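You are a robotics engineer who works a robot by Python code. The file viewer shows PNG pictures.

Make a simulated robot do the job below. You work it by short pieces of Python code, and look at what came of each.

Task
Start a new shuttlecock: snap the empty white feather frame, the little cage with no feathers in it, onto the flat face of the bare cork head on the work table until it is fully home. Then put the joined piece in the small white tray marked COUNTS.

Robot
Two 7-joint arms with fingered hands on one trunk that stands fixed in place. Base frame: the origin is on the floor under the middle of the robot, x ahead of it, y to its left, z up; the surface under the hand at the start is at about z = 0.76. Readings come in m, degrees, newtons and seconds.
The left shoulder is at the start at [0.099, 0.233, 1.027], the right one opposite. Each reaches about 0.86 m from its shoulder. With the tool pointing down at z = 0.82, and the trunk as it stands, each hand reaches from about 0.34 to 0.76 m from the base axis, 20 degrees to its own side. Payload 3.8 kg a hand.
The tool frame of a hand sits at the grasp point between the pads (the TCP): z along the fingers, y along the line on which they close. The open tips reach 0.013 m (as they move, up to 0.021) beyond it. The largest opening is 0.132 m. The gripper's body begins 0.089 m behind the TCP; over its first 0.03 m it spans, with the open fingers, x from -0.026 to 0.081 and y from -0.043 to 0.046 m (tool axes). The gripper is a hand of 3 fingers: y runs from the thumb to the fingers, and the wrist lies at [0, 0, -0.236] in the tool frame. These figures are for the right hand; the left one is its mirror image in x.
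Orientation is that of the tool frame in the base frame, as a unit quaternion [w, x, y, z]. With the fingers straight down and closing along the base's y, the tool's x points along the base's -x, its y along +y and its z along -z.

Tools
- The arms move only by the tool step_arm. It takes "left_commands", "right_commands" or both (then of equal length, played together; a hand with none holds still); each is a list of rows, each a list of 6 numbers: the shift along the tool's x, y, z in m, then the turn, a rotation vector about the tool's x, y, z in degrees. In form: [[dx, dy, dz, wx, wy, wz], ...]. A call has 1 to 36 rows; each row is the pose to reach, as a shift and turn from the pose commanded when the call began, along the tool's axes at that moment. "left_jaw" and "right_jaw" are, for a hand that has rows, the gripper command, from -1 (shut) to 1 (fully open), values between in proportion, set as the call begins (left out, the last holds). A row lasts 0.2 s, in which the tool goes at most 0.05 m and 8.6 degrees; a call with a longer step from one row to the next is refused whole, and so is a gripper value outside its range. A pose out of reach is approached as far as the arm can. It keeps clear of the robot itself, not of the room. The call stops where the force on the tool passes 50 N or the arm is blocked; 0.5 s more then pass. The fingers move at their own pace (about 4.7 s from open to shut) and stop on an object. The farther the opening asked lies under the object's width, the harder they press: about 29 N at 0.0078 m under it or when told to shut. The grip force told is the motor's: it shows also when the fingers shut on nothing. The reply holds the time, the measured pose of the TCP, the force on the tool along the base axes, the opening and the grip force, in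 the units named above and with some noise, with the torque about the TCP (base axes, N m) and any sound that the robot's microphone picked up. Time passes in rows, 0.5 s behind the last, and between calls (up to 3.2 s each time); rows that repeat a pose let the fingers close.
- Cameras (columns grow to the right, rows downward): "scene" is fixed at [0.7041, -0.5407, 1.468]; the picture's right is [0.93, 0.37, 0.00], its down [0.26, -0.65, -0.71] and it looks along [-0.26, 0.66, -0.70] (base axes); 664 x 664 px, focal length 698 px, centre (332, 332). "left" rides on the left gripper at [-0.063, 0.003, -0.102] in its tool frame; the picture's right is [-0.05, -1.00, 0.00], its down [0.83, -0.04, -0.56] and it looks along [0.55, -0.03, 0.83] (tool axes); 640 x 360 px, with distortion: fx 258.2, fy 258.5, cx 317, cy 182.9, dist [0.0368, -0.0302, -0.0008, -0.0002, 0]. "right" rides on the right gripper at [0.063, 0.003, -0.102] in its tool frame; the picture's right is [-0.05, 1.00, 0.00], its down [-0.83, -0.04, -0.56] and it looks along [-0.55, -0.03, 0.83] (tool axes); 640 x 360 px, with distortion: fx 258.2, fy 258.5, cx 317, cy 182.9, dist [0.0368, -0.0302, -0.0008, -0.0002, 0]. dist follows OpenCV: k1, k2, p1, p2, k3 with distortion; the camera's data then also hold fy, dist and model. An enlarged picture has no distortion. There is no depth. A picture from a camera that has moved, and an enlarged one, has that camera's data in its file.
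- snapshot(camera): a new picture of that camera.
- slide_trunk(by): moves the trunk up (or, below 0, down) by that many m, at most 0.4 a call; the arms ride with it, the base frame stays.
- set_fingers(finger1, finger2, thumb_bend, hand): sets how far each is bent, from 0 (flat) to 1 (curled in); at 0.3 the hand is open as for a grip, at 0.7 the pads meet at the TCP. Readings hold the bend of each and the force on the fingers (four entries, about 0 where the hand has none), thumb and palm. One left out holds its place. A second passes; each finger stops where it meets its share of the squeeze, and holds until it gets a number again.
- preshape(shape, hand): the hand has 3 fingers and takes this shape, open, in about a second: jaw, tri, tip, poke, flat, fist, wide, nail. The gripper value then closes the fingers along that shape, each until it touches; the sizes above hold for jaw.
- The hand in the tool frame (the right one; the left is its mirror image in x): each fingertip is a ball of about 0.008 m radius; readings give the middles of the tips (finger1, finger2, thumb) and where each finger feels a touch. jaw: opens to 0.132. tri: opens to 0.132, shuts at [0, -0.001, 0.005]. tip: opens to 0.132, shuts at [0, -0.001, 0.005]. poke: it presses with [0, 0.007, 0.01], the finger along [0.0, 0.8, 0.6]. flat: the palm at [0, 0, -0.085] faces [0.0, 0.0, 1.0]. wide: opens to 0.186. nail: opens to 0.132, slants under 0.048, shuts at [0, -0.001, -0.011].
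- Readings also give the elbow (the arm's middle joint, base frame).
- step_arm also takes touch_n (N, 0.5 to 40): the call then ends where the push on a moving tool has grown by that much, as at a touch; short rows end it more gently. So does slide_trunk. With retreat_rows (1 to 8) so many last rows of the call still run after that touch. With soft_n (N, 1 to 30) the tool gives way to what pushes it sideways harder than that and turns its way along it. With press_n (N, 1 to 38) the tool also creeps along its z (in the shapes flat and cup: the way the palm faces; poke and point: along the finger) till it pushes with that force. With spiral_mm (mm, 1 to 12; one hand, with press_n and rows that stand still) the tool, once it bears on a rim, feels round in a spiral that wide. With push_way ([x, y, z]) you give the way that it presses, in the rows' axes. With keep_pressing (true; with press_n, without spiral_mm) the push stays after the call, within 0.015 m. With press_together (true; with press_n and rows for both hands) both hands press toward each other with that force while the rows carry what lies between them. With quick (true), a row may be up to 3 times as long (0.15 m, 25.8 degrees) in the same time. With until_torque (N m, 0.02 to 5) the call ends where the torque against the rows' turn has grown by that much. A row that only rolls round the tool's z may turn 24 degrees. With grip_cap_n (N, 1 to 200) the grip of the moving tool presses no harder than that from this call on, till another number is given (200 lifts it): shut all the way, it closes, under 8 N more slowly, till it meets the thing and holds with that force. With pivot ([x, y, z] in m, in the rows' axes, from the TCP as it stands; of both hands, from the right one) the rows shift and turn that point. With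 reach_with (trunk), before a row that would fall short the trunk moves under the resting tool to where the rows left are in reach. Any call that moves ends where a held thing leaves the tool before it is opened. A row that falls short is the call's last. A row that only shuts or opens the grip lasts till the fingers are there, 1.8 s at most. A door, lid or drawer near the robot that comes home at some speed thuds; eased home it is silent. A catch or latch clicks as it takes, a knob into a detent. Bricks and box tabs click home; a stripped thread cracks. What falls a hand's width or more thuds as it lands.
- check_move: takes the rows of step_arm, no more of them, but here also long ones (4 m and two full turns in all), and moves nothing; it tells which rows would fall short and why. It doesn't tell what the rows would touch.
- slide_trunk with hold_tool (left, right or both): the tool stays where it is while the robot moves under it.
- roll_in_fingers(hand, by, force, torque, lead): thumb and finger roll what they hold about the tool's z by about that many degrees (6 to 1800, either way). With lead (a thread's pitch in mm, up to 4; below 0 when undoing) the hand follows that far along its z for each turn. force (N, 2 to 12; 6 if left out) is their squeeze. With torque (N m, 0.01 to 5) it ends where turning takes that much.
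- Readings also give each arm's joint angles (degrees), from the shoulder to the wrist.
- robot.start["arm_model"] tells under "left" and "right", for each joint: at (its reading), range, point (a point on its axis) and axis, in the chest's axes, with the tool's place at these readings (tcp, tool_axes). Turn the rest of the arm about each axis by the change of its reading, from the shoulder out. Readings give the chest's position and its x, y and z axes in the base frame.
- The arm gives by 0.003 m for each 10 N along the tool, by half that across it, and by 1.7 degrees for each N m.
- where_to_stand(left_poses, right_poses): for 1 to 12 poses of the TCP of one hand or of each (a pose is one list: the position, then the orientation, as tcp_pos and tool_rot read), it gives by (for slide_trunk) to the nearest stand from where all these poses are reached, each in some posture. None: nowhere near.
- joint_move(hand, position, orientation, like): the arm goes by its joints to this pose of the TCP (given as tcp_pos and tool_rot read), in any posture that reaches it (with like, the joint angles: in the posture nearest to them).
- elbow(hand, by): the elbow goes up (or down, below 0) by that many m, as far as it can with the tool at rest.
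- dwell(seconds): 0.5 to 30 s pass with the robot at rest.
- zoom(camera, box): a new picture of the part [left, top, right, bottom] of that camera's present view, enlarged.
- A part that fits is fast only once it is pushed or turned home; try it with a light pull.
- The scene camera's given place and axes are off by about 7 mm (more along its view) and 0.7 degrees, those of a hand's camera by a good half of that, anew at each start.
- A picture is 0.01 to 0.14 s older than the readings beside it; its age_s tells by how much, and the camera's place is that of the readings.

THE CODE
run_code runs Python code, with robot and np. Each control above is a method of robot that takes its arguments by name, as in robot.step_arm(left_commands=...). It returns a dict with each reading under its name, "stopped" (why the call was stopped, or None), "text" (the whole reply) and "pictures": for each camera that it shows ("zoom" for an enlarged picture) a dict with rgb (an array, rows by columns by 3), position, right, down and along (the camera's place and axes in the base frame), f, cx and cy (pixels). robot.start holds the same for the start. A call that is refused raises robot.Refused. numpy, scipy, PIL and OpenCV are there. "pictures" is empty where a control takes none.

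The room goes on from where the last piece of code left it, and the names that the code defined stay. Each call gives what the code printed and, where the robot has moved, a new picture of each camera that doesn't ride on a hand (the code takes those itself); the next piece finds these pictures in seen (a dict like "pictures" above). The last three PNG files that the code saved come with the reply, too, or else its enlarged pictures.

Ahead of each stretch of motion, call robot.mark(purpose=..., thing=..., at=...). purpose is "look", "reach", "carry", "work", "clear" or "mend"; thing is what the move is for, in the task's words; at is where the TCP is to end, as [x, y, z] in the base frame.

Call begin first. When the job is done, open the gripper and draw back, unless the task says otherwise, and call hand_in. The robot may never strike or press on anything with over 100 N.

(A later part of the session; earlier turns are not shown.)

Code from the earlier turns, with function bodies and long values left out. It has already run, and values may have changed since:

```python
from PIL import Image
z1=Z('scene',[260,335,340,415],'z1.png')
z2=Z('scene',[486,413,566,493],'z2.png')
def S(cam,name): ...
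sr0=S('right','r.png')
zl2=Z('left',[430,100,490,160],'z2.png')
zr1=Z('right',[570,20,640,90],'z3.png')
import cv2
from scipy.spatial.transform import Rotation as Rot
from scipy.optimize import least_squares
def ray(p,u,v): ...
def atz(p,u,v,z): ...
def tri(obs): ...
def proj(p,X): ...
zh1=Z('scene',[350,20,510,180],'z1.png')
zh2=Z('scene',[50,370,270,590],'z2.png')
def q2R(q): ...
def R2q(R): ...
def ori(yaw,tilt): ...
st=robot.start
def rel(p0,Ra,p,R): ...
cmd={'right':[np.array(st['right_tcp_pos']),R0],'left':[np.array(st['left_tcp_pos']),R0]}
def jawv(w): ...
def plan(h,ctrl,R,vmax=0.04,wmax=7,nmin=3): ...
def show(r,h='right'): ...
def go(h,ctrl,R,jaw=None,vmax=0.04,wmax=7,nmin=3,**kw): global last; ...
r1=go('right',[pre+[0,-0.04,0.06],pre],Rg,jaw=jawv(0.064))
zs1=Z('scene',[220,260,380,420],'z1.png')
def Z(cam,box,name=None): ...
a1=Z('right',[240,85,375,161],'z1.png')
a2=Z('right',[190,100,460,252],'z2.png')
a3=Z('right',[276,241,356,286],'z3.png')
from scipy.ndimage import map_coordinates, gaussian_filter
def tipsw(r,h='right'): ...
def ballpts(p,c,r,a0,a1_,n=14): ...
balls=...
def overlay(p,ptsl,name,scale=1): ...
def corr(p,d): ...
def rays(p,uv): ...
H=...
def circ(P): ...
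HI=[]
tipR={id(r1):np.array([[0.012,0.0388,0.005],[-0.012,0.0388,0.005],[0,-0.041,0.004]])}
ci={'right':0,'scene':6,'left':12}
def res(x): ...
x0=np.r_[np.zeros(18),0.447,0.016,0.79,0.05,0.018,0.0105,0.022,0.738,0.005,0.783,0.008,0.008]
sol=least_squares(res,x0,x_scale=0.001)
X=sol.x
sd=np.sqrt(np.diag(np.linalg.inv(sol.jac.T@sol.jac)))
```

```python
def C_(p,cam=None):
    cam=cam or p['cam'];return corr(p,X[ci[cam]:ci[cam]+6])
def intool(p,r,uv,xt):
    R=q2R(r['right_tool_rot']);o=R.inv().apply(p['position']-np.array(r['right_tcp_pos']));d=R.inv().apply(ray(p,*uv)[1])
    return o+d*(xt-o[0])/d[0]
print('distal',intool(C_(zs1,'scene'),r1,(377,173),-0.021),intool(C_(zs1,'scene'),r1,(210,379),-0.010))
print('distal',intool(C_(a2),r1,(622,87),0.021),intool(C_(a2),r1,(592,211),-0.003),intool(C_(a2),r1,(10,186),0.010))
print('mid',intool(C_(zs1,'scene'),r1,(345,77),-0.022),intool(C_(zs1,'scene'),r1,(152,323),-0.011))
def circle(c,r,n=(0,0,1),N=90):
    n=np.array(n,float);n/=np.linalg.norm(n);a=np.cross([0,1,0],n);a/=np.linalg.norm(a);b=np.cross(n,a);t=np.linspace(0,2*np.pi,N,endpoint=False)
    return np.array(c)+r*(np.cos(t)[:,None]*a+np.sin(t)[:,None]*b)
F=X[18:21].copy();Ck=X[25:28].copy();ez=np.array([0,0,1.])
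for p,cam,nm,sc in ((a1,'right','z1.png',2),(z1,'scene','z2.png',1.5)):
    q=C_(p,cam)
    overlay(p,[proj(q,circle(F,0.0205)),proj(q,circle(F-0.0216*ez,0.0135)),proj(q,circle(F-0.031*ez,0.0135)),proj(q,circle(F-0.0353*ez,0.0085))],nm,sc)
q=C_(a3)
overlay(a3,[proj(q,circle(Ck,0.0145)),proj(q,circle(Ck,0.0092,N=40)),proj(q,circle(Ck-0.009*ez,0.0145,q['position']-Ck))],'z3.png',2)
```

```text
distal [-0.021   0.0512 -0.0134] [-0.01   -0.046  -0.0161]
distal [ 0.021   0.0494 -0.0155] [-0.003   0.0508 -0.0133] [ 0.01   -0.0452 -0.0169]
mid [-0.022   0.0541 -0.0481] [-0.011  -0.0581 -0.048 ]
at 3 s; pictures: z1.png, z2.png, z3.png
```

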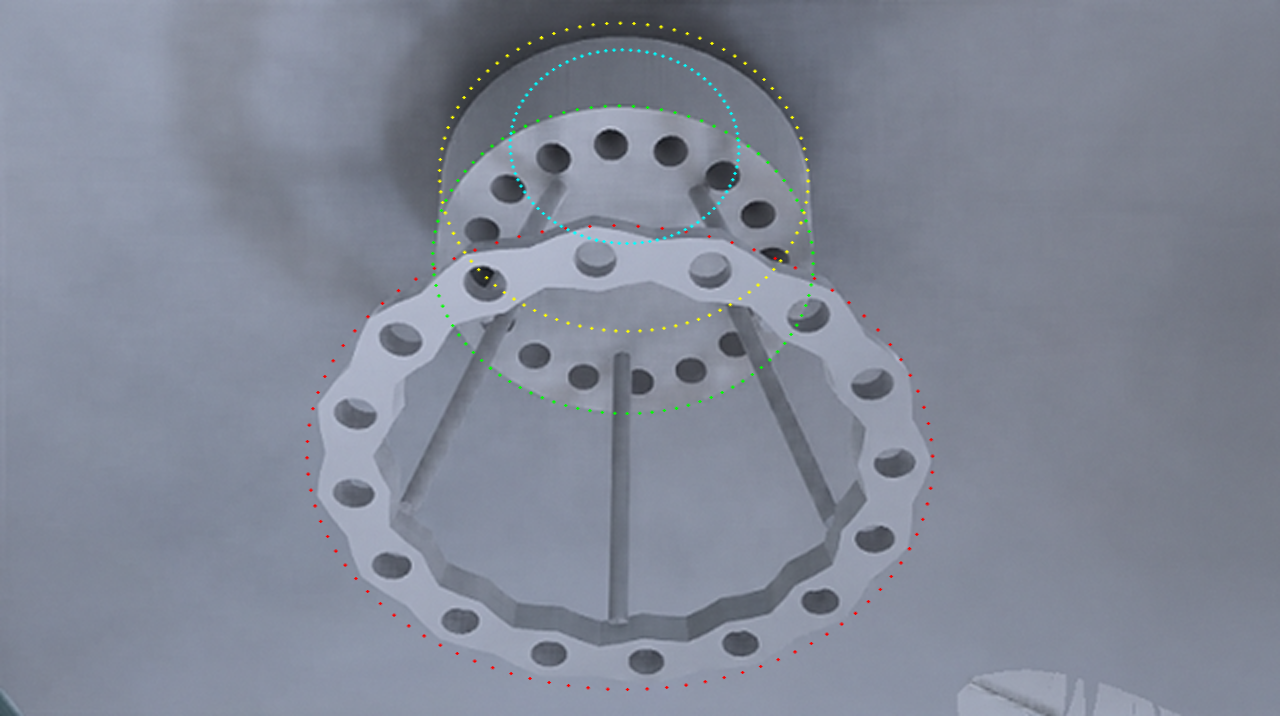

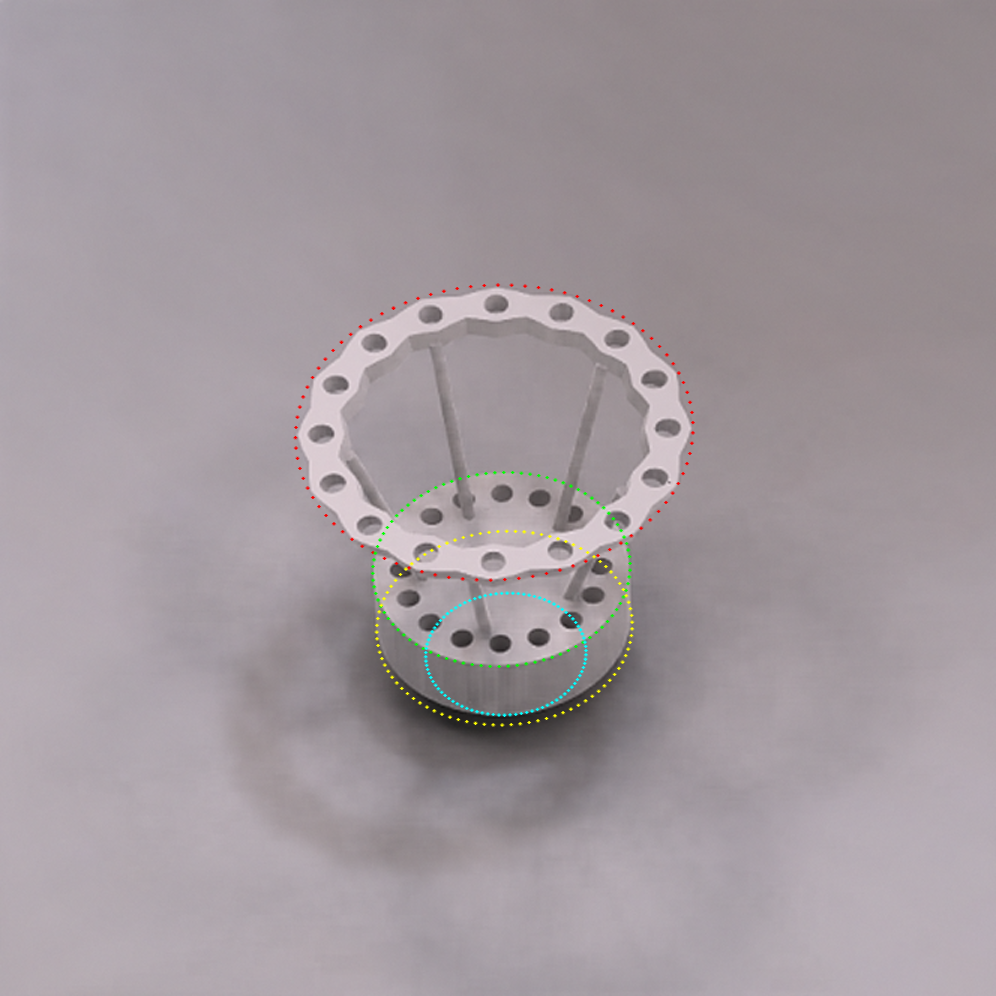

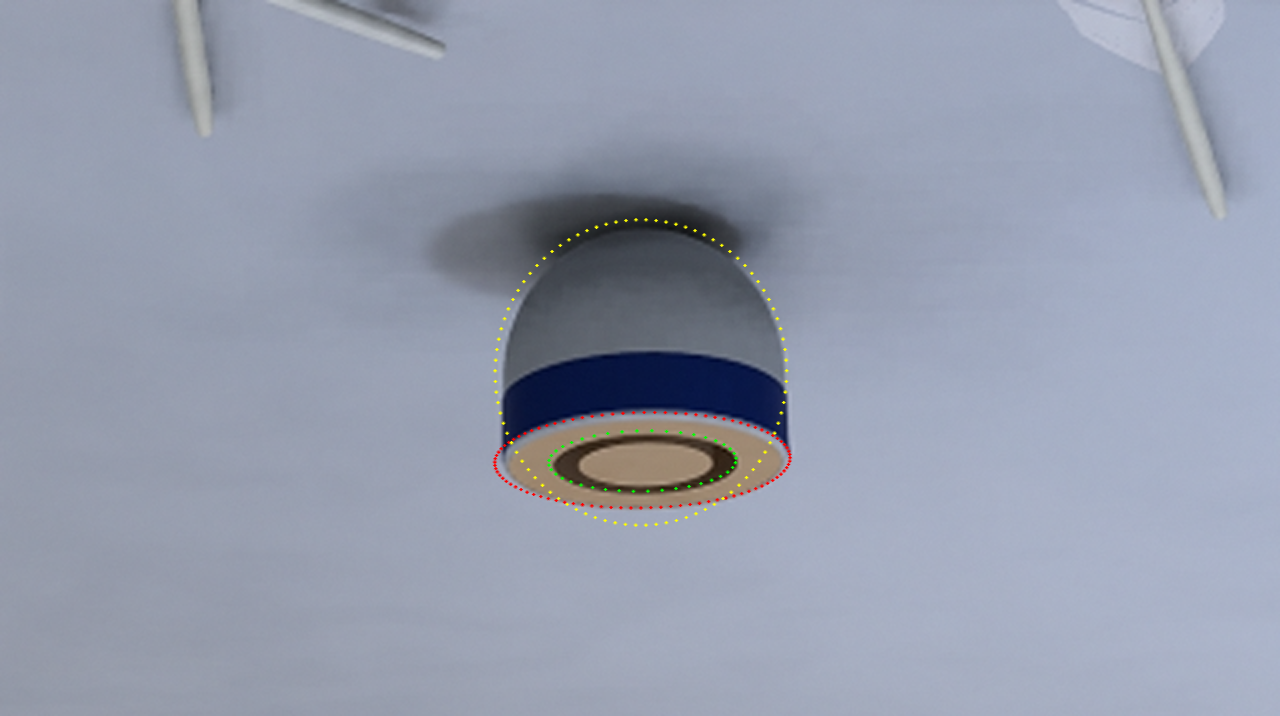

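```python
for x in np.arange(0.60,0.72,0.01):
    print(round(x,3),robot.where_to_stand(right_poses=[[float(x),0.0,0.795]+R2q(ori(20,0))])['text'])
p0,Ra=cmd['right']
for t in (8,12,14,16,18,20):
  for yaw in (20,):
    c=robot.check_move(right_commands=[rel(p0,Ra,[0.7457,-0.001,0.82],ori(yaw,t)),rel(p0,Ra,[0.7457,-0.001,0.785],ori(yaw,t))])
    print(t,yaw,c['text'].split('\n')[0])
print(r1['chest position'],r1['chest axes'],r1['trunk travel left (down, up)'])
```

```text
0.6 by: -0.1
0.61 by: -0.1
0.62 by: -0.1
0.63 by: -0.1
0.64 by: -0.1
0.65 by: -0.1
0.66 by: None
0.67 by: None
0.68 by: None
0.69 by: None
0.7 by: None
0.71 by: None
8 20 right hand would fall short: row 1, 2 (row 1: the arm is stretched; short by 0.03 m and 2.0 degrees; no clear posture reaches the last pose from here; it does with the tool turned by [10.0, -28.0, 0.0] degrees about the base axes; with reach_with the robot looks for a place from which the rows are in reach)
12 20 right hand would fall short: row 1, 2 (row 1: the arm is stretched; short by 0.015 m and 1.0 degrees; the last pose is in reach with the trunk moved by -0.15 m; with reach_with the robot looks for a place from which the rows are in reach)
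14 20 right hand would fall short: row 1, 2 (row 1: the arm is stretched; short by 0.008 m and 0.0 degrees; the last pose is in reach with the trunk moved by -0.05 m; with reach_with the robot looks for a place from which the rows are in reach)
16 20 every row is in reach
18 20 every row is in reach
20 20 every row is in reach
[0.0527, -0.0002, 1.0157] [[0.852, 0.0, -0.5235], [0.0, 1.0, 0.0001], [0.5235, 0.0, 0.852]] [-0.316, 0.165]
at 3 s; pictures: scene
```

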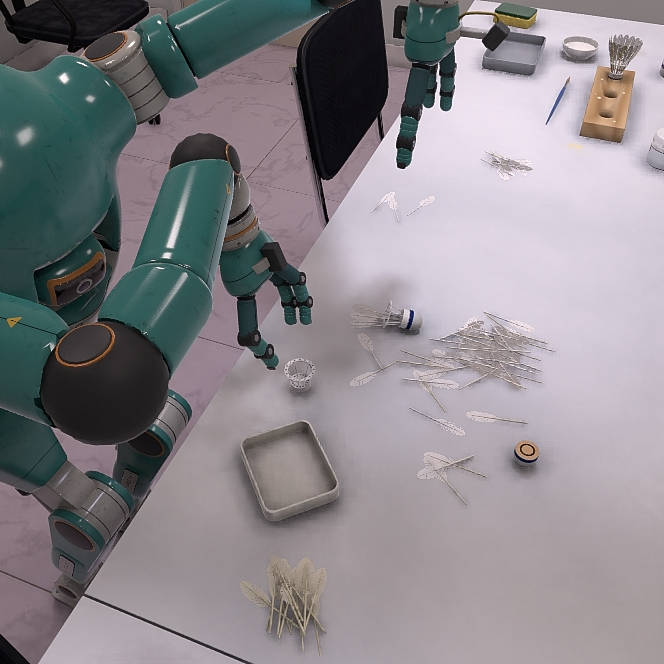

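```python
Rg=ori(0,17.5)
g=np.array([0.4486,0.0084,0.7782])
robot.mark(purpose='reach',thing='empty white feather frame',at=[float(x) for x in g])
r2=go('right',[g+[-0.006,0,0.04],g],Rg,jaw=jawv(0.052),vmax=0.018)
print(tipsw(r2))
b1=Z('right',[190,100,460,252],'z1.png')
zs2=Z('scene',[245,320,355,430],'z2.png')
```

```text
stopped None t 4.6
  tcp_pos [0.4478, 0.0078, 0.7783]
  tool_rot [0.154, 0.001, 0.988, 0.0]
  force [-0.6, -0.8, 0.7]
  wrist_torque [0.02, 0.0, 0.0]
  opening 0.0522
  gripper_force 0.0
  finger forces [1.1, 0.0, 0.1, 0.0, 0.1, 0.0]
  fingertips [[0.0111, 0.034, 0.0055], [-0.0117, 0.034, 0.0051], [-0.0006, -0.0361, 0.0045]]
  joint angles [116.3, 40.1, -77.1, 118.6, 71.3, -91.8, 14.3]
  right_touch [[0.0161, 0.0341, 0.0137], None, None]
  right joints allow a turn about the tool's z of [170.0, -190.0]
[[ 0.439   0.0418  0.7697]
 [ 0.4606  0.0418  0.777 ]
 [ 0.4497 -0.0283  0.7742]]
at 5 s; pictures: scene, z1.png, z2.png
```

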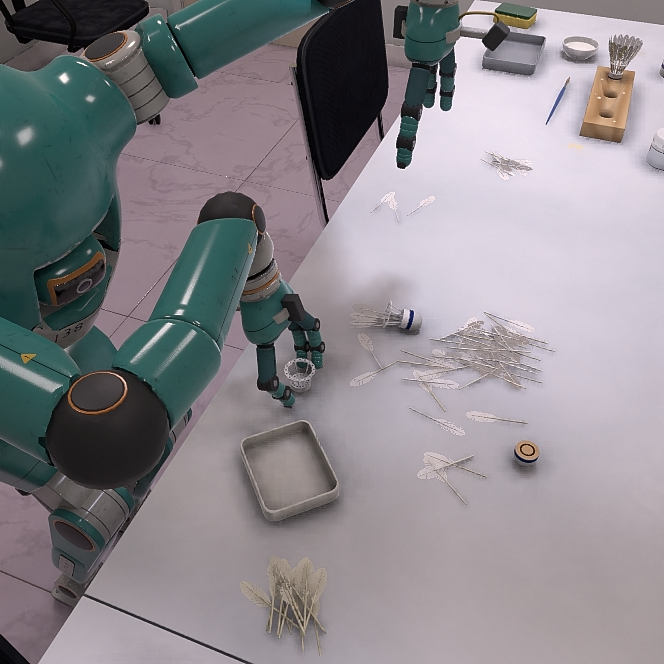

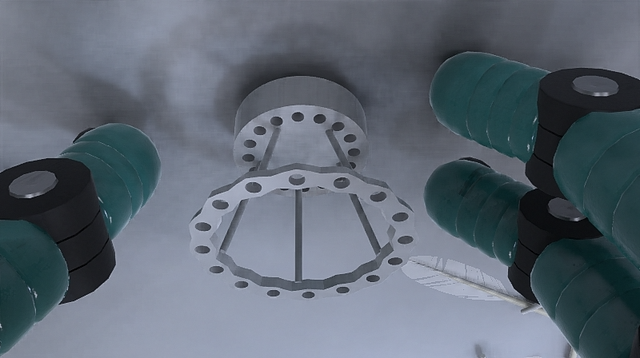

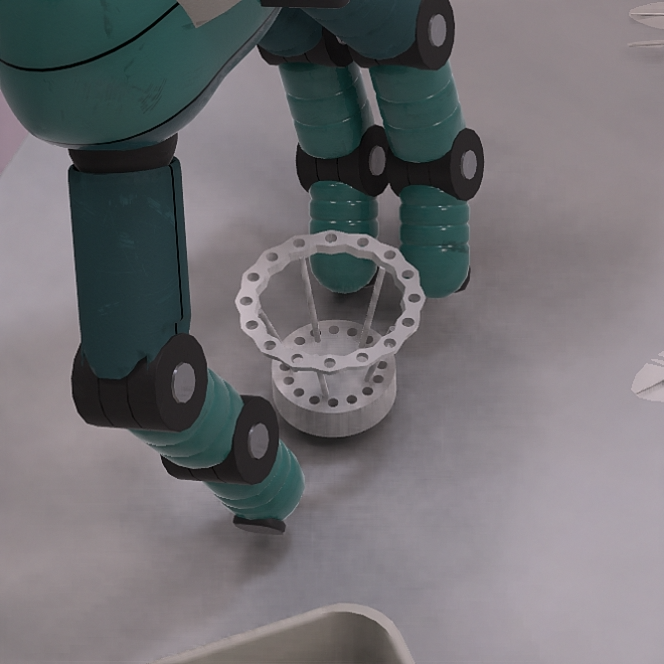

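```python
def addH(p,cam,top,pts):
    pts=np.array(pts,float)+0.5;q=C_(p,cam)
    P=np.array([atz(q,u,v,0.7953 if top else 0.7737) for u,v in pts]);c=circ(P) if top else X[18:20]
    a=np.degrees(np.arctan2(P[:,1]-c[1],P[:,0]-c[0]));HI.append((p,cam,top,pts,np.round(a/22.5)));print(circ(P),a/22.5)
addH(b1,'right',1,[(296,179),(341,183),(378,196),(400,217),(405,239),(394,261),(373,277),(343,289),(308,293),(273,292),(241,284),(216,269),(202,249),(203,226),(220,204),(253,187)])
addH(b1,'right',0,[(249,144),(260,130),(278,120),(298,116),(319,118),(338,125),(350,138),(354,151),(247,157)])
tipR[id(r2)]=np.array([[0.0115,0.034,0.005],[-0.012,0.034,0.005],[0,-0.036,0.004]])
balls+=[(b1,'right',r2,'right',0,ballpts(b1,(472,94),43,125,200)),(b1,'right',r2,'right',1,ballpts(b1,(459,194),35,140,260)),(b1,'right',r2,'right',2,ballpts(b1,(122,162),38,-50,15)),
(zs2,'scene',r2,'right',2,ballpts(zs2,(266,483),39,-15,50,8))]
sol=least_squares(res,X,x_scale=0.001,loss='soft_l1');X=sol.x
print(sol.cost,len(sol.fun));print(X[:18].reshape(3,6));print(X[18:])
R=q2R(r2['right_tool_rot']);print('hub top in tool',R.inv().apply(X[18:21]-X[24]*ez-np.array(r2['right_tcp_pos'])))
```

```text
[0.4499 0.009 ] [-7.9868  6.9947  5.9926  4.9696  4.0052  2.974   2.0395  1.0299  0.0162
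 -0.9938 -1.9821 -2.9834 -3.9824 -4.9933 -5.9877 -6.9893]
[0.4504 0.009 ] [-4.8294 -5.8761 -6.9191 -7.8625  7.1512  6.1128  4.9951  3.996  -3.9641]
51.83987407993256 436
[[ 0.001   0.0006  0.0053  0.0003 -0.0027  0.0048]
 [ 0.0053  0.0027  0.0056 -0.0046  0.0037  0.0075]
 [ 0.0055  0.0031 -0.0001 -0.0015  0.0037  0.0067]]
[ 0.45    0.0092  0.795   0.001   0.0179  0.0105  0.0215  0.7459 -0.001
  0.7833  0.0078  0.0089]
hub top in tool [-0.0007  0.0014  0.0052]
at 5 s; pictures: none, as the robot has not moved
```

```python
robot.mark(purpose='reach',thing='empty white feather frame',at=[float(x) for x in g])
r3=robot.step_arm(right_commands=[[0,0,0,0,0,0]]*2,right_jaw=-1,grip_cap_n=7.5)
show(r3);print(tipsw(r3))
b2=Z('right',[220,110,420,222],'z1.png')
zs3=Z('scene',[245,320,355,430],'z2.png')
```

```text
stopped None t 6.9
  tcp_pos [0.4479, 0.0077, 0.7784]
  tool_rot [0.155, 0.001, 0.988, 0.0]
  force [0.2, 0.6, -0.4]
  wrist_torque [-0.01, 0.0, 0.01]
  opening 0.0186
  gripper_force 5.9
  finger forces [3.2, 2.5, 0.0, 0.0, 5.1, 0.0]
  fingertips [[0.0121, 0.0203, 0.0043], [-0.0124, 0.0179, 0.0053], [-0.0002, -0.015, 0.0043]]
  joint angles [116.3, 40.2, -77.1, 118.6, 71.3, -91.8, 14.3]
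  left_mean force [0.0, -0.08, 0.21]
  right_mean force [-0.25, -0.15, 0.71]
  right_touch [[0.008, 0.0153, 0.0066], [-0.0083, 0.0156, 0.0039], [-0.0001, -0.009, 0.0044]]
  right joints allow a turn about the tool's z of [170.0, -190.0]
[[ 0.4377  0.028   0.7706]
 [ 0.4614  0.0256  0.7772]
 [ 0.4494 -0.0073  0.7744]]
at 7 s; pictures: scene, z1.png, z2.png
```

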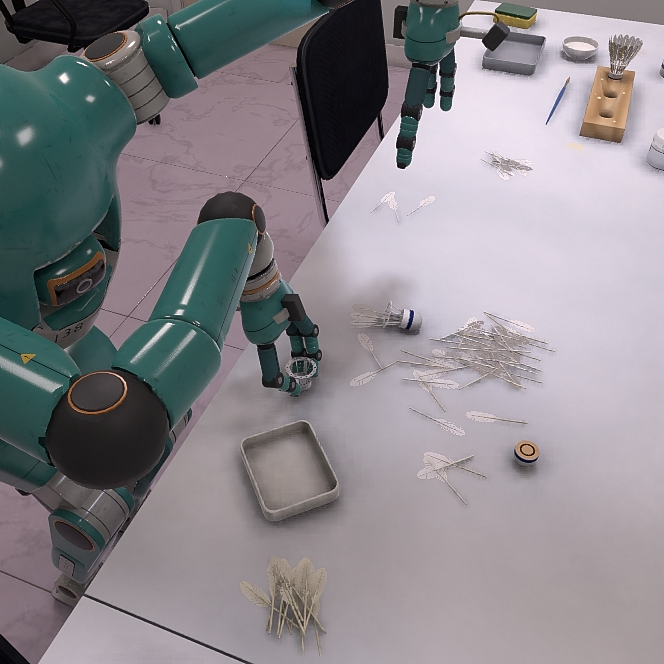

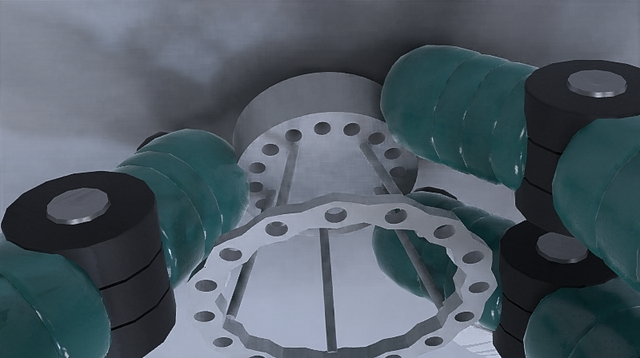

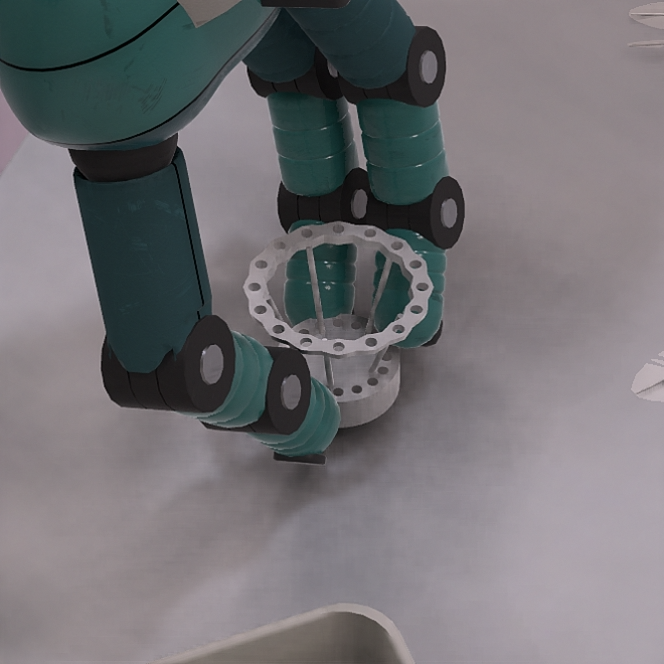

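```python
r4=robot.step_arm(right_commands=[[0,0,0,0,0,0]],right_jaw=-1,grip_cap_n=18)
show(r4)
RT,RH,HH=X[22],X[23],X[24]
def model(k,top):
    a=np.radians(22.5*np.array(k,float));rr=RT if top else RH
    return np.c_[rr*np.cos(a),rr*np.sin(a),np.full(len(a),HH if top else 0)]
b3=Z('right',[210,120,440,250],'z1.png')
zs4=Z('scene',[260,335,340,415],'z2.png')
overlay(b3,[],'z1.png',2)
```

```text
stopped None t 7.6
  tcp_pos [0.4481, 0.0086, 0.7805]
  tool_rot [0.155, 0.001, 0.988, 0.0]
  force [0.7, -0.6, 2.7]
  wrist_torque [0.02, -0.01, 0.01]
  opening 0.0178
  gripper_force 18.1
  finger forces [9.9, 11.3, 0.0, 0.0, 16.5, 0.0]
  fingertips [[0.0123, 0.0194, 0.0051], [-0.011, 0.0161, 0.0055], [-0.0001, -0.014, 0.003]]
  joint angles [116.4, 40.2, -77.0, 118.6, 71.3, -91.9, 14.3]
  left_mean force [0.02, -0.05, 0.14]
  right_mean force [-0.23, -0.23, 0.74]
  right_touch [[0.0077, 0.0146, 0.0056], [-0.0078, 0.0163, 0.005], [0.0012, -0.0096, 0.0019]]
  right joints allow a turn about the tool's z of [170.0, -190.0]
at 8 s; pictures: scene, z2.png, z1.png
```

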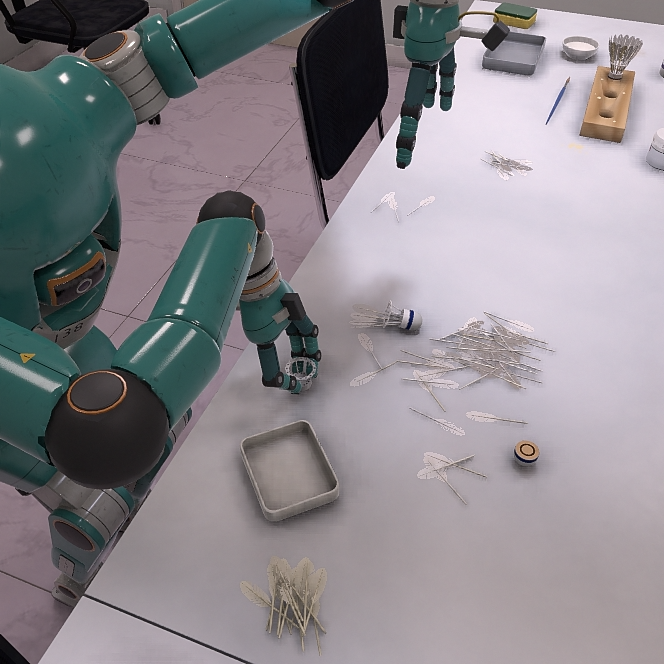

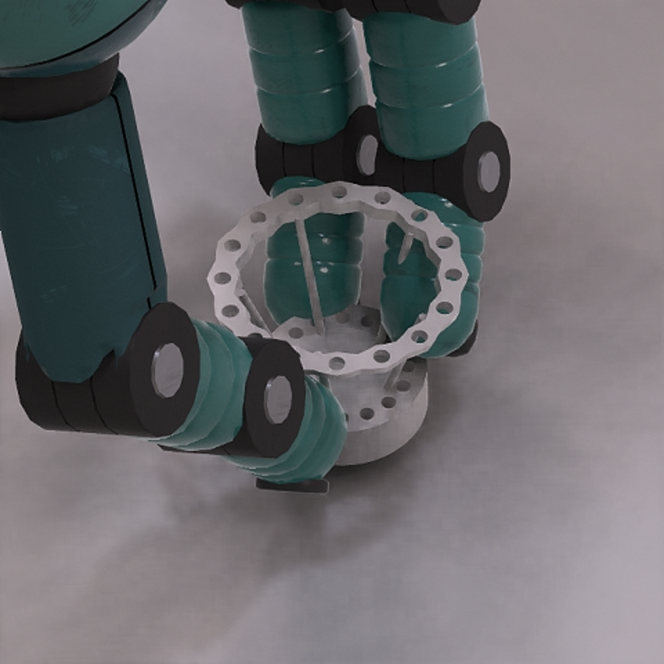

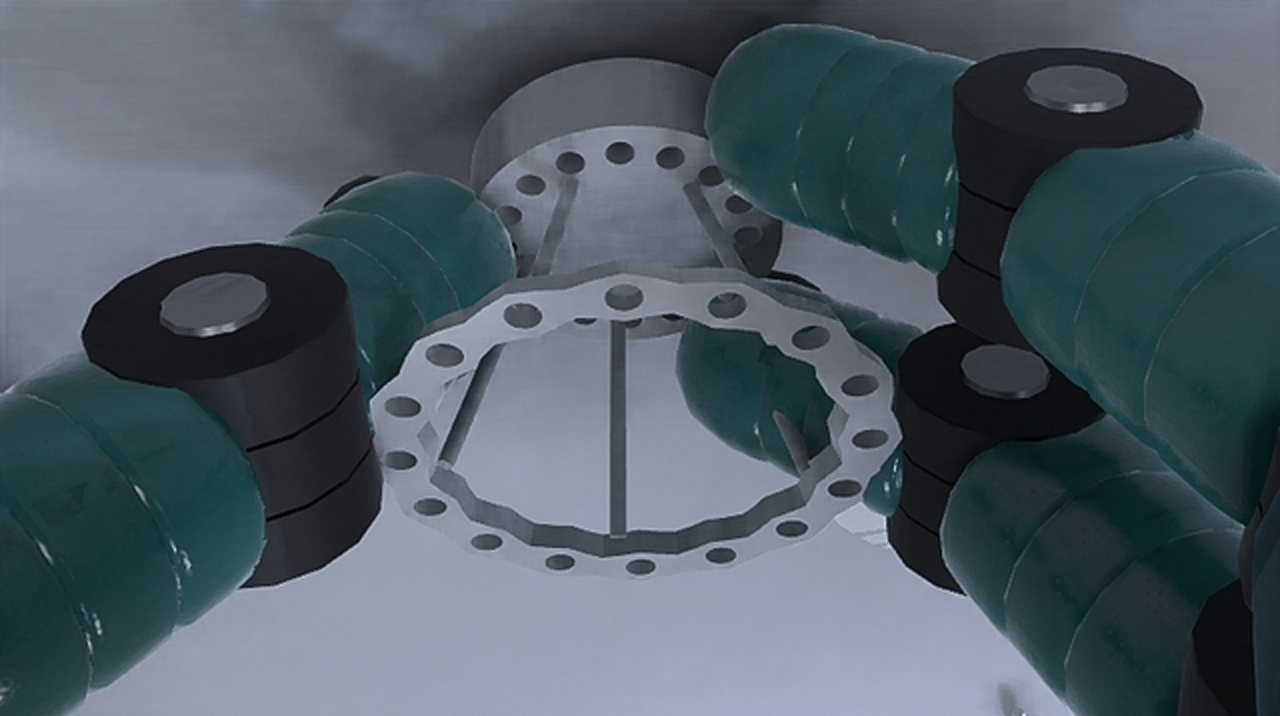

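```python
def fitframe(obs,x0):
    # obs: (pic, top, pts); nearest-neighbour indices
    x=np.array(x0,float)
    for it in range(4):
        L=[]
        for p,top,pts in obs:
            q=C_(p);pts=np.array(pts,float)
            U=proj(q,x[:3]+Rot.from_rotvec(x[3:]).apply(model(range(16),top)))
            if it==0 and len(pts)==16: U=U-U.mean(0)+pts.mean(0)
            k=np.argmin(np.linalg.norm(pts[:,None]-U[None],axis=2),1)
            if it>0 or len(pts)==16: L.append((q,top,pts,k))
        def f(x):
            return np.concatenate([((proj(q,x[:3]+Rot.from_rotvec(x[3:]).apply(model(k,top)))-pts)/q['f']*np.dot(x[:3]-q['position'],q['along'])).ravel()/0.0001 for q,top,pts,k in L])
        if L: s=least_squares(f,x,x_scale=[.001]*3+[.05]*3,loss='soft_l1');x=s.x
    return x,np.sqrt(np.mean(s.fun**2))*0.1
ringb3=np.array([(624,296),(727,305),(811,337),(860,385),(870,438),(845,488),(792,528),(720,555),(640,566),(559,562),(486,541),(430,506),(399,460),(403,406),(444,355),(523,315)])/2+0.25
hubb3=np.array([(508,215),(531,184),(570,162),(620,152),(670,157),(748,236)])/2+0.25
xf,e=fitframe([(b3,1,ringb3),(b3,0,hubb3)],[0.45,0.011,0.7735,0,0,0]);print(xf[:3],np.degrees(xf[3:]),e)
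rs=np.array([(339,191),(382,197),(419,215),(445,242),(453,274),(444,308),(419,337),(381,357),(337,363),(229,311),(222,278),(232,245),(257,217),(296,198)])+0.5
hs=np.array([(367,414),(388,403),(403,386),(296,333),(369,321)])+0.5
xf2,e=fitframe([(b3,1,ringb3),(b3,0,hubb3),(zs4,1,rs),(zs4,0,hs)],xf);print(xf2[:3],np.degrees(xf2[3:]),e)
print(b3['position'],b2['position'],b1['position'])
print('tips in frame',Rot.from_rotvec(xf[3:]).inv().apply(tipsw(r4)-xf[:3]))
T=np.array(r4['right_tcp_pos'])+q2R(r4['right_tool_rot']).apply(np.array(r4['right_touch']))
print('touch in frame',Rot.from_rotvec(xf[3:]).inv().apply(T-xf[:3]))
print(r4['text'])
```

```text
[0.451  0.0121 0.7718] [ 0.0861 -0.0977 -0.2345] 0.04495934527188015
[0.4501 0.0123 0.7727] [ 0.131  -0.2128 -0.1302] 0.23220095856969689
[0.3564 0.0125 0.8574] [0.3558 0.0116 0.858 ] [0.3557 0.0117 0.8579]
tips in frame [[-0.0131  0.0159  0.0001]
 [ 0.0092  0.0127  0.0068]
 [-0.0019 -0.0175  0.0059]]
touch in frame [[-0.0086  0.0111  0.001 ]
 [ 0.006   0.0128  0.0063]
 [-0.0035 -0.0131  0.0066]]
time_s: 7.6
left_tcp_pos: [0.5279, 0.2276, 1.0401]
left_tool_rot: [0.0, 0.0, 1.0, 0.0]
left_force: [-0.7, 0.0, 0.9]
left_mean force: [0.02, -0.05, 0.14]
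left_wrist_torque: [-0.01, 0.01, 0.01]
left_opening: 0.1319
left_gripper_force: 0.1
left_shape: jaw
left_bend: [0.3, 0.3, 0.3]
left_finger forces: [0.0, 0.0, 0.0, 0.0, 0.0, 0.0]
left_fingertips: [[-0.012, 0.0741, 0.0046], [0.0123, 0.0739, 0.0046], [-0.0001, -0.0758, 0.004]]
left_joint angles: [134.6, 70.5, -65.3, 85.4, -71.5, 115.3, -38.8]
left_elbow: [0.3377, 0.4159, 1.1435]
right_tcp_pos: [0.4481, 0.0086, 0.7805]
right_tool_rot: [0.155, 0.001, 0.988, 0.0]
right_force: [0.7, -0.6, 2.7]
right_mean force: [-0.23, -0.23, 0.74]
right_wrist_torque: [0.02, -0.01, 0.01]
right_opening: 0.0178
right_gripper_force: 18.1
right_shape: jaw
right_bend: [0.64, 0.66, 0.66]
right_finger forces: [9.9, 11.3, 0.0, 0.0, 16.5, 0.0]
right_fingertips: [[0.0123, 0.0194, 0.0051], [-0.011, 0.0161, 0.0055], [-0.0001, -0.014, 0.003]]
right_touch: [[0.0077, 0.0146, 0.0056], [-0.0078, 0.0163, 0.005], [0.0012, -0.0096, 0.0019]]
right_joint angles: [116.4, 40.2, -77.0, 118.6, 71.3, -91.9, 14.3]
right_elbow: [0.4203, -0.287, 1.0179]
right joints allow a turn about the tool's z of: [170.0, -190.0]
trunk travel left (down, up): [-0.316, 0.165]
chest position: [0.0526, -0.0001, 1.0158]
chest axes: [[0.8521, 0.0, -0.5233], [0.0, 1.0, 0.0], [0.5233, 0.0, 0.8521]]
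at 8 s; pictures: none, as the robot has not moved
```

```python
al=np.array([-0.5545,-0.0293,0.8316]);al/=np.linalg.norm(al);rt=np.array([-0.053,0.9986,0]);rt-=al*(rt@al);rt/=np.linalg.norm(rt)
Mct=np.stack([rt,np.cross(al,rt),al],1);pct=np.array([0.0632,0.0033,-0.1025])
def toolof(p):
    M=np.stack([p['right'],p['down'],p['along']],1);R=Rot.from_matrix(M@Mct.T);return p['position']-R.apply(pct),R
for p in (sr0,a1,b1,b2,b3):
    t,R=toolof(p);print(t,np.array(R2q(R)))
t,R=toolof(b3);hub_t=R.inv().apply(xf[:3]-t);Rf_t=R.inv()*Rot.from_rotvec(xf[3:]);print(hub_t,Rf_t.apply(ez))
Ck=X[25:28].copy()
Rc=ori(24,17.8)
hov=Ck+[0,0,0.013+0.018]-Rc.apply(hub_t);print(hov)
p0,Ra=cmd['right']
for dx in (0,0.005,0.01,0.015):
    c=robot.check_move(right_commands=[rel(p0,Ra,p0+[0,0,0.05],Ra),rel(p0,Ra,hov+[dx,0,0],Rc),rel(p0,Ra,hov+[dx,0,-0.035],Rc)]);print(dx,c['text'].split('\n')[0])
```

```text
[ 0.4591 -0.2823  0.9637] [ 0.0009 -0.0001  1.     -0.0001]
[0.4272 0.0164 0.8423] [ 0.1735  0.0006  0.9848 -0.001 ]
[0.4472 0.0083 0.7796] [ 0.1548  0.0003  0.9879 -0.0001]
[0.4473 0.0082 0.7798] [ 0.155   0.0004  0.9879 -0.0002]
[0.448  0.0089 0.7792] [ 0.1553  0.0017  0.9879 -0.0003]
[-0.0006  0.0032  0.008 ] [-0.3052 -0.0015 -0.9523]
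[ 0.7444 -0.0052  0.8217]
0 every row is in reach
0.005 every row is in reach
0.01 every row is in reach
0.015 every row is in reach
at 8 s; pictures: scene
```

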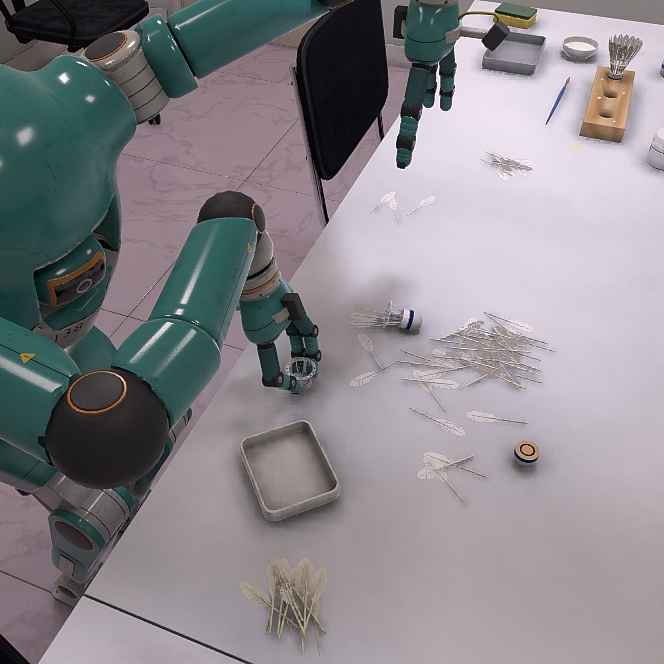

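```python
robot.mark(purpose='carry',thing='empty white feather frame',at=[float(x) for x in hov])
p0=cmd['right'][0]
r5=go('right',[p0+[0,0,0.09],hov+[-0.02,0,0.06],hov],Rc,vmax=0.035)
c1=Z('right',[190,70,460,250],'z1.png')
zs5=Z('scene',[476,378,586,488],'z2.png')
overlay(c1,[],'z1.png',2)
print(r5['chest position'],r5['right_touch'])
```

```text
stopped None t 11.2
  tcp_pos [0.7435, -0.0043, 0.8219]
  tool_rot [0.152, -0.203, 0.967, 0.032]
  force [0.4, 0.9, -0.3]
  wrist_torque [0.0, -0.03, -0.01]
  opening 0.0178
  gripper_force 17.7
  finger forces [11.1, 10.5, 0.0, 0.1, 18.3, 0.1]
  fingertips [[0.0123, 0.0194, 0.0051], [-0.011, 0.0161, 0.0055], [-0.0001, -0.014, 0.003]]
  joint angles [121.8, 23.3, -70.0, 33.5, 81.8, -76.2, -77.0]
  right_touch [[0.008, 0.0152, 0.0058], [-0.0083, 0.0162, 0.0048], [0.0, -0.011, 0.0017]]
  right joints allow a turn about the tool's z of [250.0, -90.0]
[0.0522, -0.0003, 1.0179] [[0.008, 0.0152, 0.0058], [-0.0083, 0.0162, 0.0048], [0.0, -0.011, 0.0017]]
at 11 s; pictures: scene, z2.png, z1.png
```

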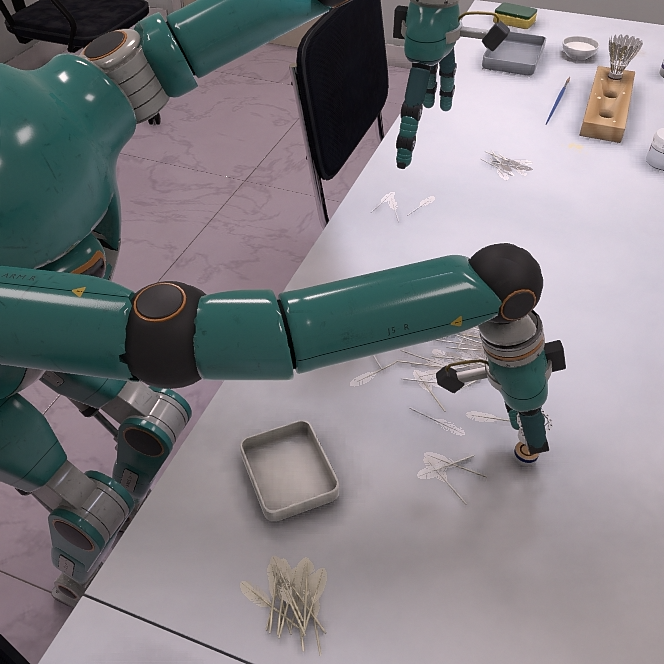

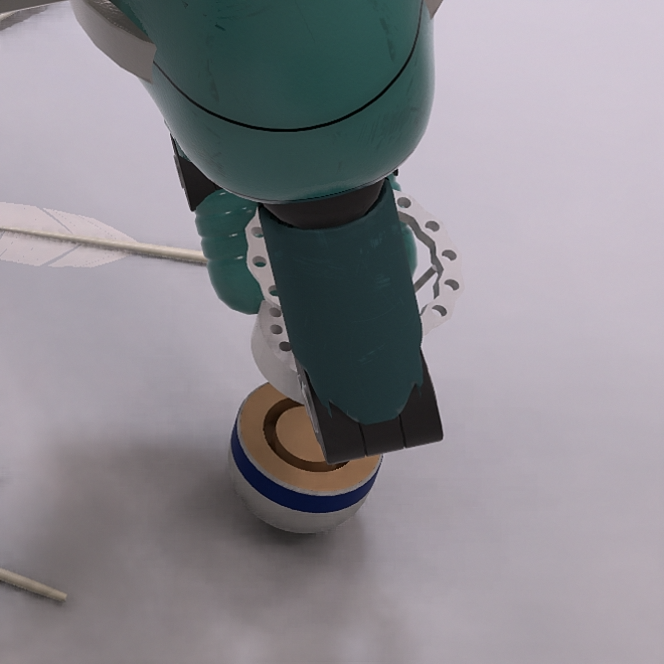

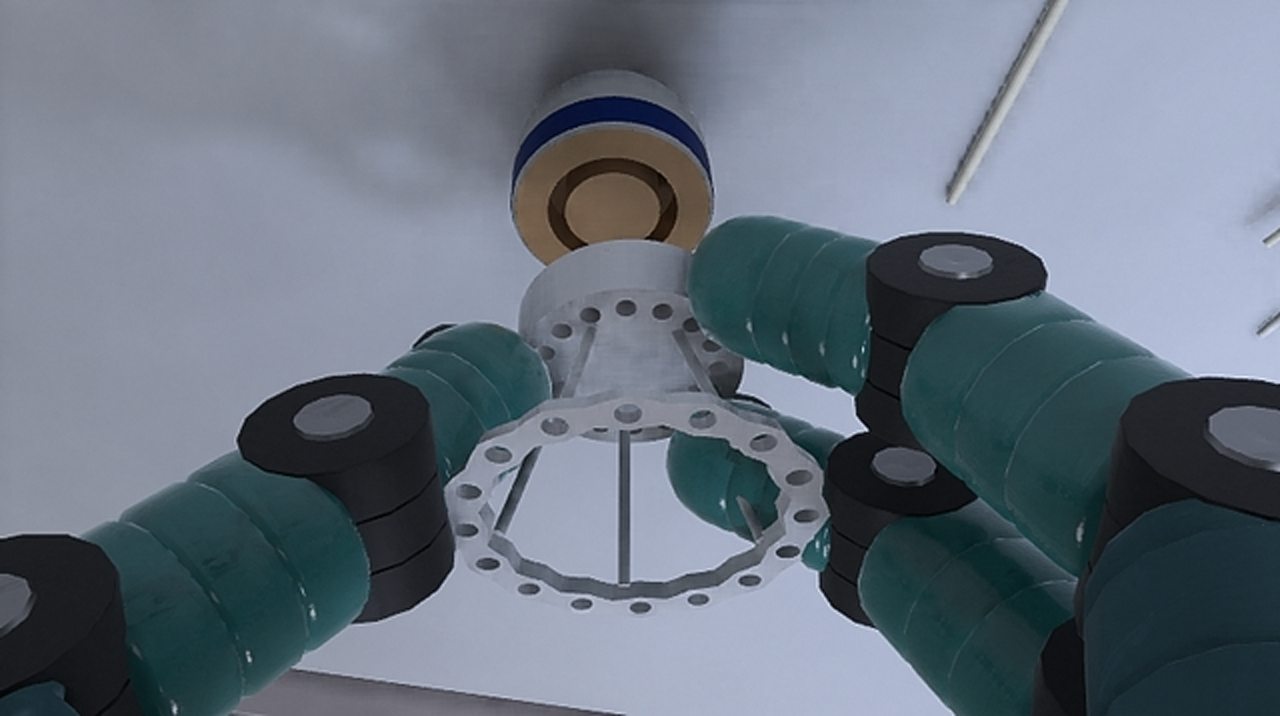

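```python
c2=Z('right',[265,78,373,138]);c3=Z('right',[245,116,405,206]);zs6=Z('scene',[504,400,574,470])
def edges(p,c,r,n,w,N=60,chan=None,sign=0,thr=4,mask=None):
    q=C_(p);U=proj(q,circle(c,r,n,N));U2=proj(q,circle(c,r*1.02,n,N))
    T=np.roll(U,-1,0)-np.roll(U,1,0);Nn=np.c_[T[:,1],-T[:,0]];Nn/=np.linalg.norm(Nn,axis=1)[:,None];Nn*=np.sign(((U2-U)*Nn).sum(1))[:,None]
    im=p['rgb'].astype(float);g=gaussian_filter(im@np.array(chan if chan is not None else [1,0,0.]),0.7);out=[]
    s=np.arange(-w,w+.01,0.1)
    for u,nn in zip(U,Nn):
        if not(w<u[0]<im.shape[1]-w and w<u[1]<im.shape[0]-w):continue
        if mask is not None and not mask(u):continue
        P=u+s[:,None]*nn;v=np.gradient(map_coordinates(g,[P[:,1]-0.5,P[:,0]-0.5],order=3,prefilter=False))*10
        v=np.abs(v) if sign==0 else v*sign;k=np.argmax(v)
        if v[k]>thr and 0<k<len(s)-1: out.append(P[k])
    return np.array(out).reshape(-1,2)
def circres(q,pts,c,r,n):
    d=rays(q,pts);P=q['position']+d*(((c-q['position'])@n)/(d@n))[:,None];return np.linalg.norm(P-c,axis=1)-r
z2['cam']='scene'
ck_h=atz(C_(c1),613/2,207/2,Ck[2]);ck_s=atz(C_(z2),344,306.5,Ck[2]);print(ck_h,ck_s)
def corkedges(p,c,n=ez,w=6,mask=None):
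    return [(0,edges(p,c,0.0066,n,w,sign=-1,thr=8,mask=mask)),(1,edges(p,c,0.009,n,w,sign=1,thr=8,mask=mask)),(2,edges(p,c,0.0134,n,w,chan=[1,0,-1],sign=-1,thr=5,mask=mask))]
Eh=corkedges(c2,ck_h,mask=lambda u:u[1]<245);Es=corkedges(z2,ck_s)
overlay(c2,[e for _,e in Eh],'z1.png',2);overlay(c3,[],'z2.png',2);overlay(zs6,[],'z3.png',1.5)
print(c1['position'],c2['position'],c3['position'])
```

```text
[ 0.746  -0.001   0.7833] [ 0.7457 -0.0018  0.7833]
[ 0.6577 -0.0384  0.9013] [ 0.6577 -0.0384  0.9013] [ 0.6577 -0.0384  0.9013]
at 11 s; pictures: z1.png, z2.png, z3.png
```

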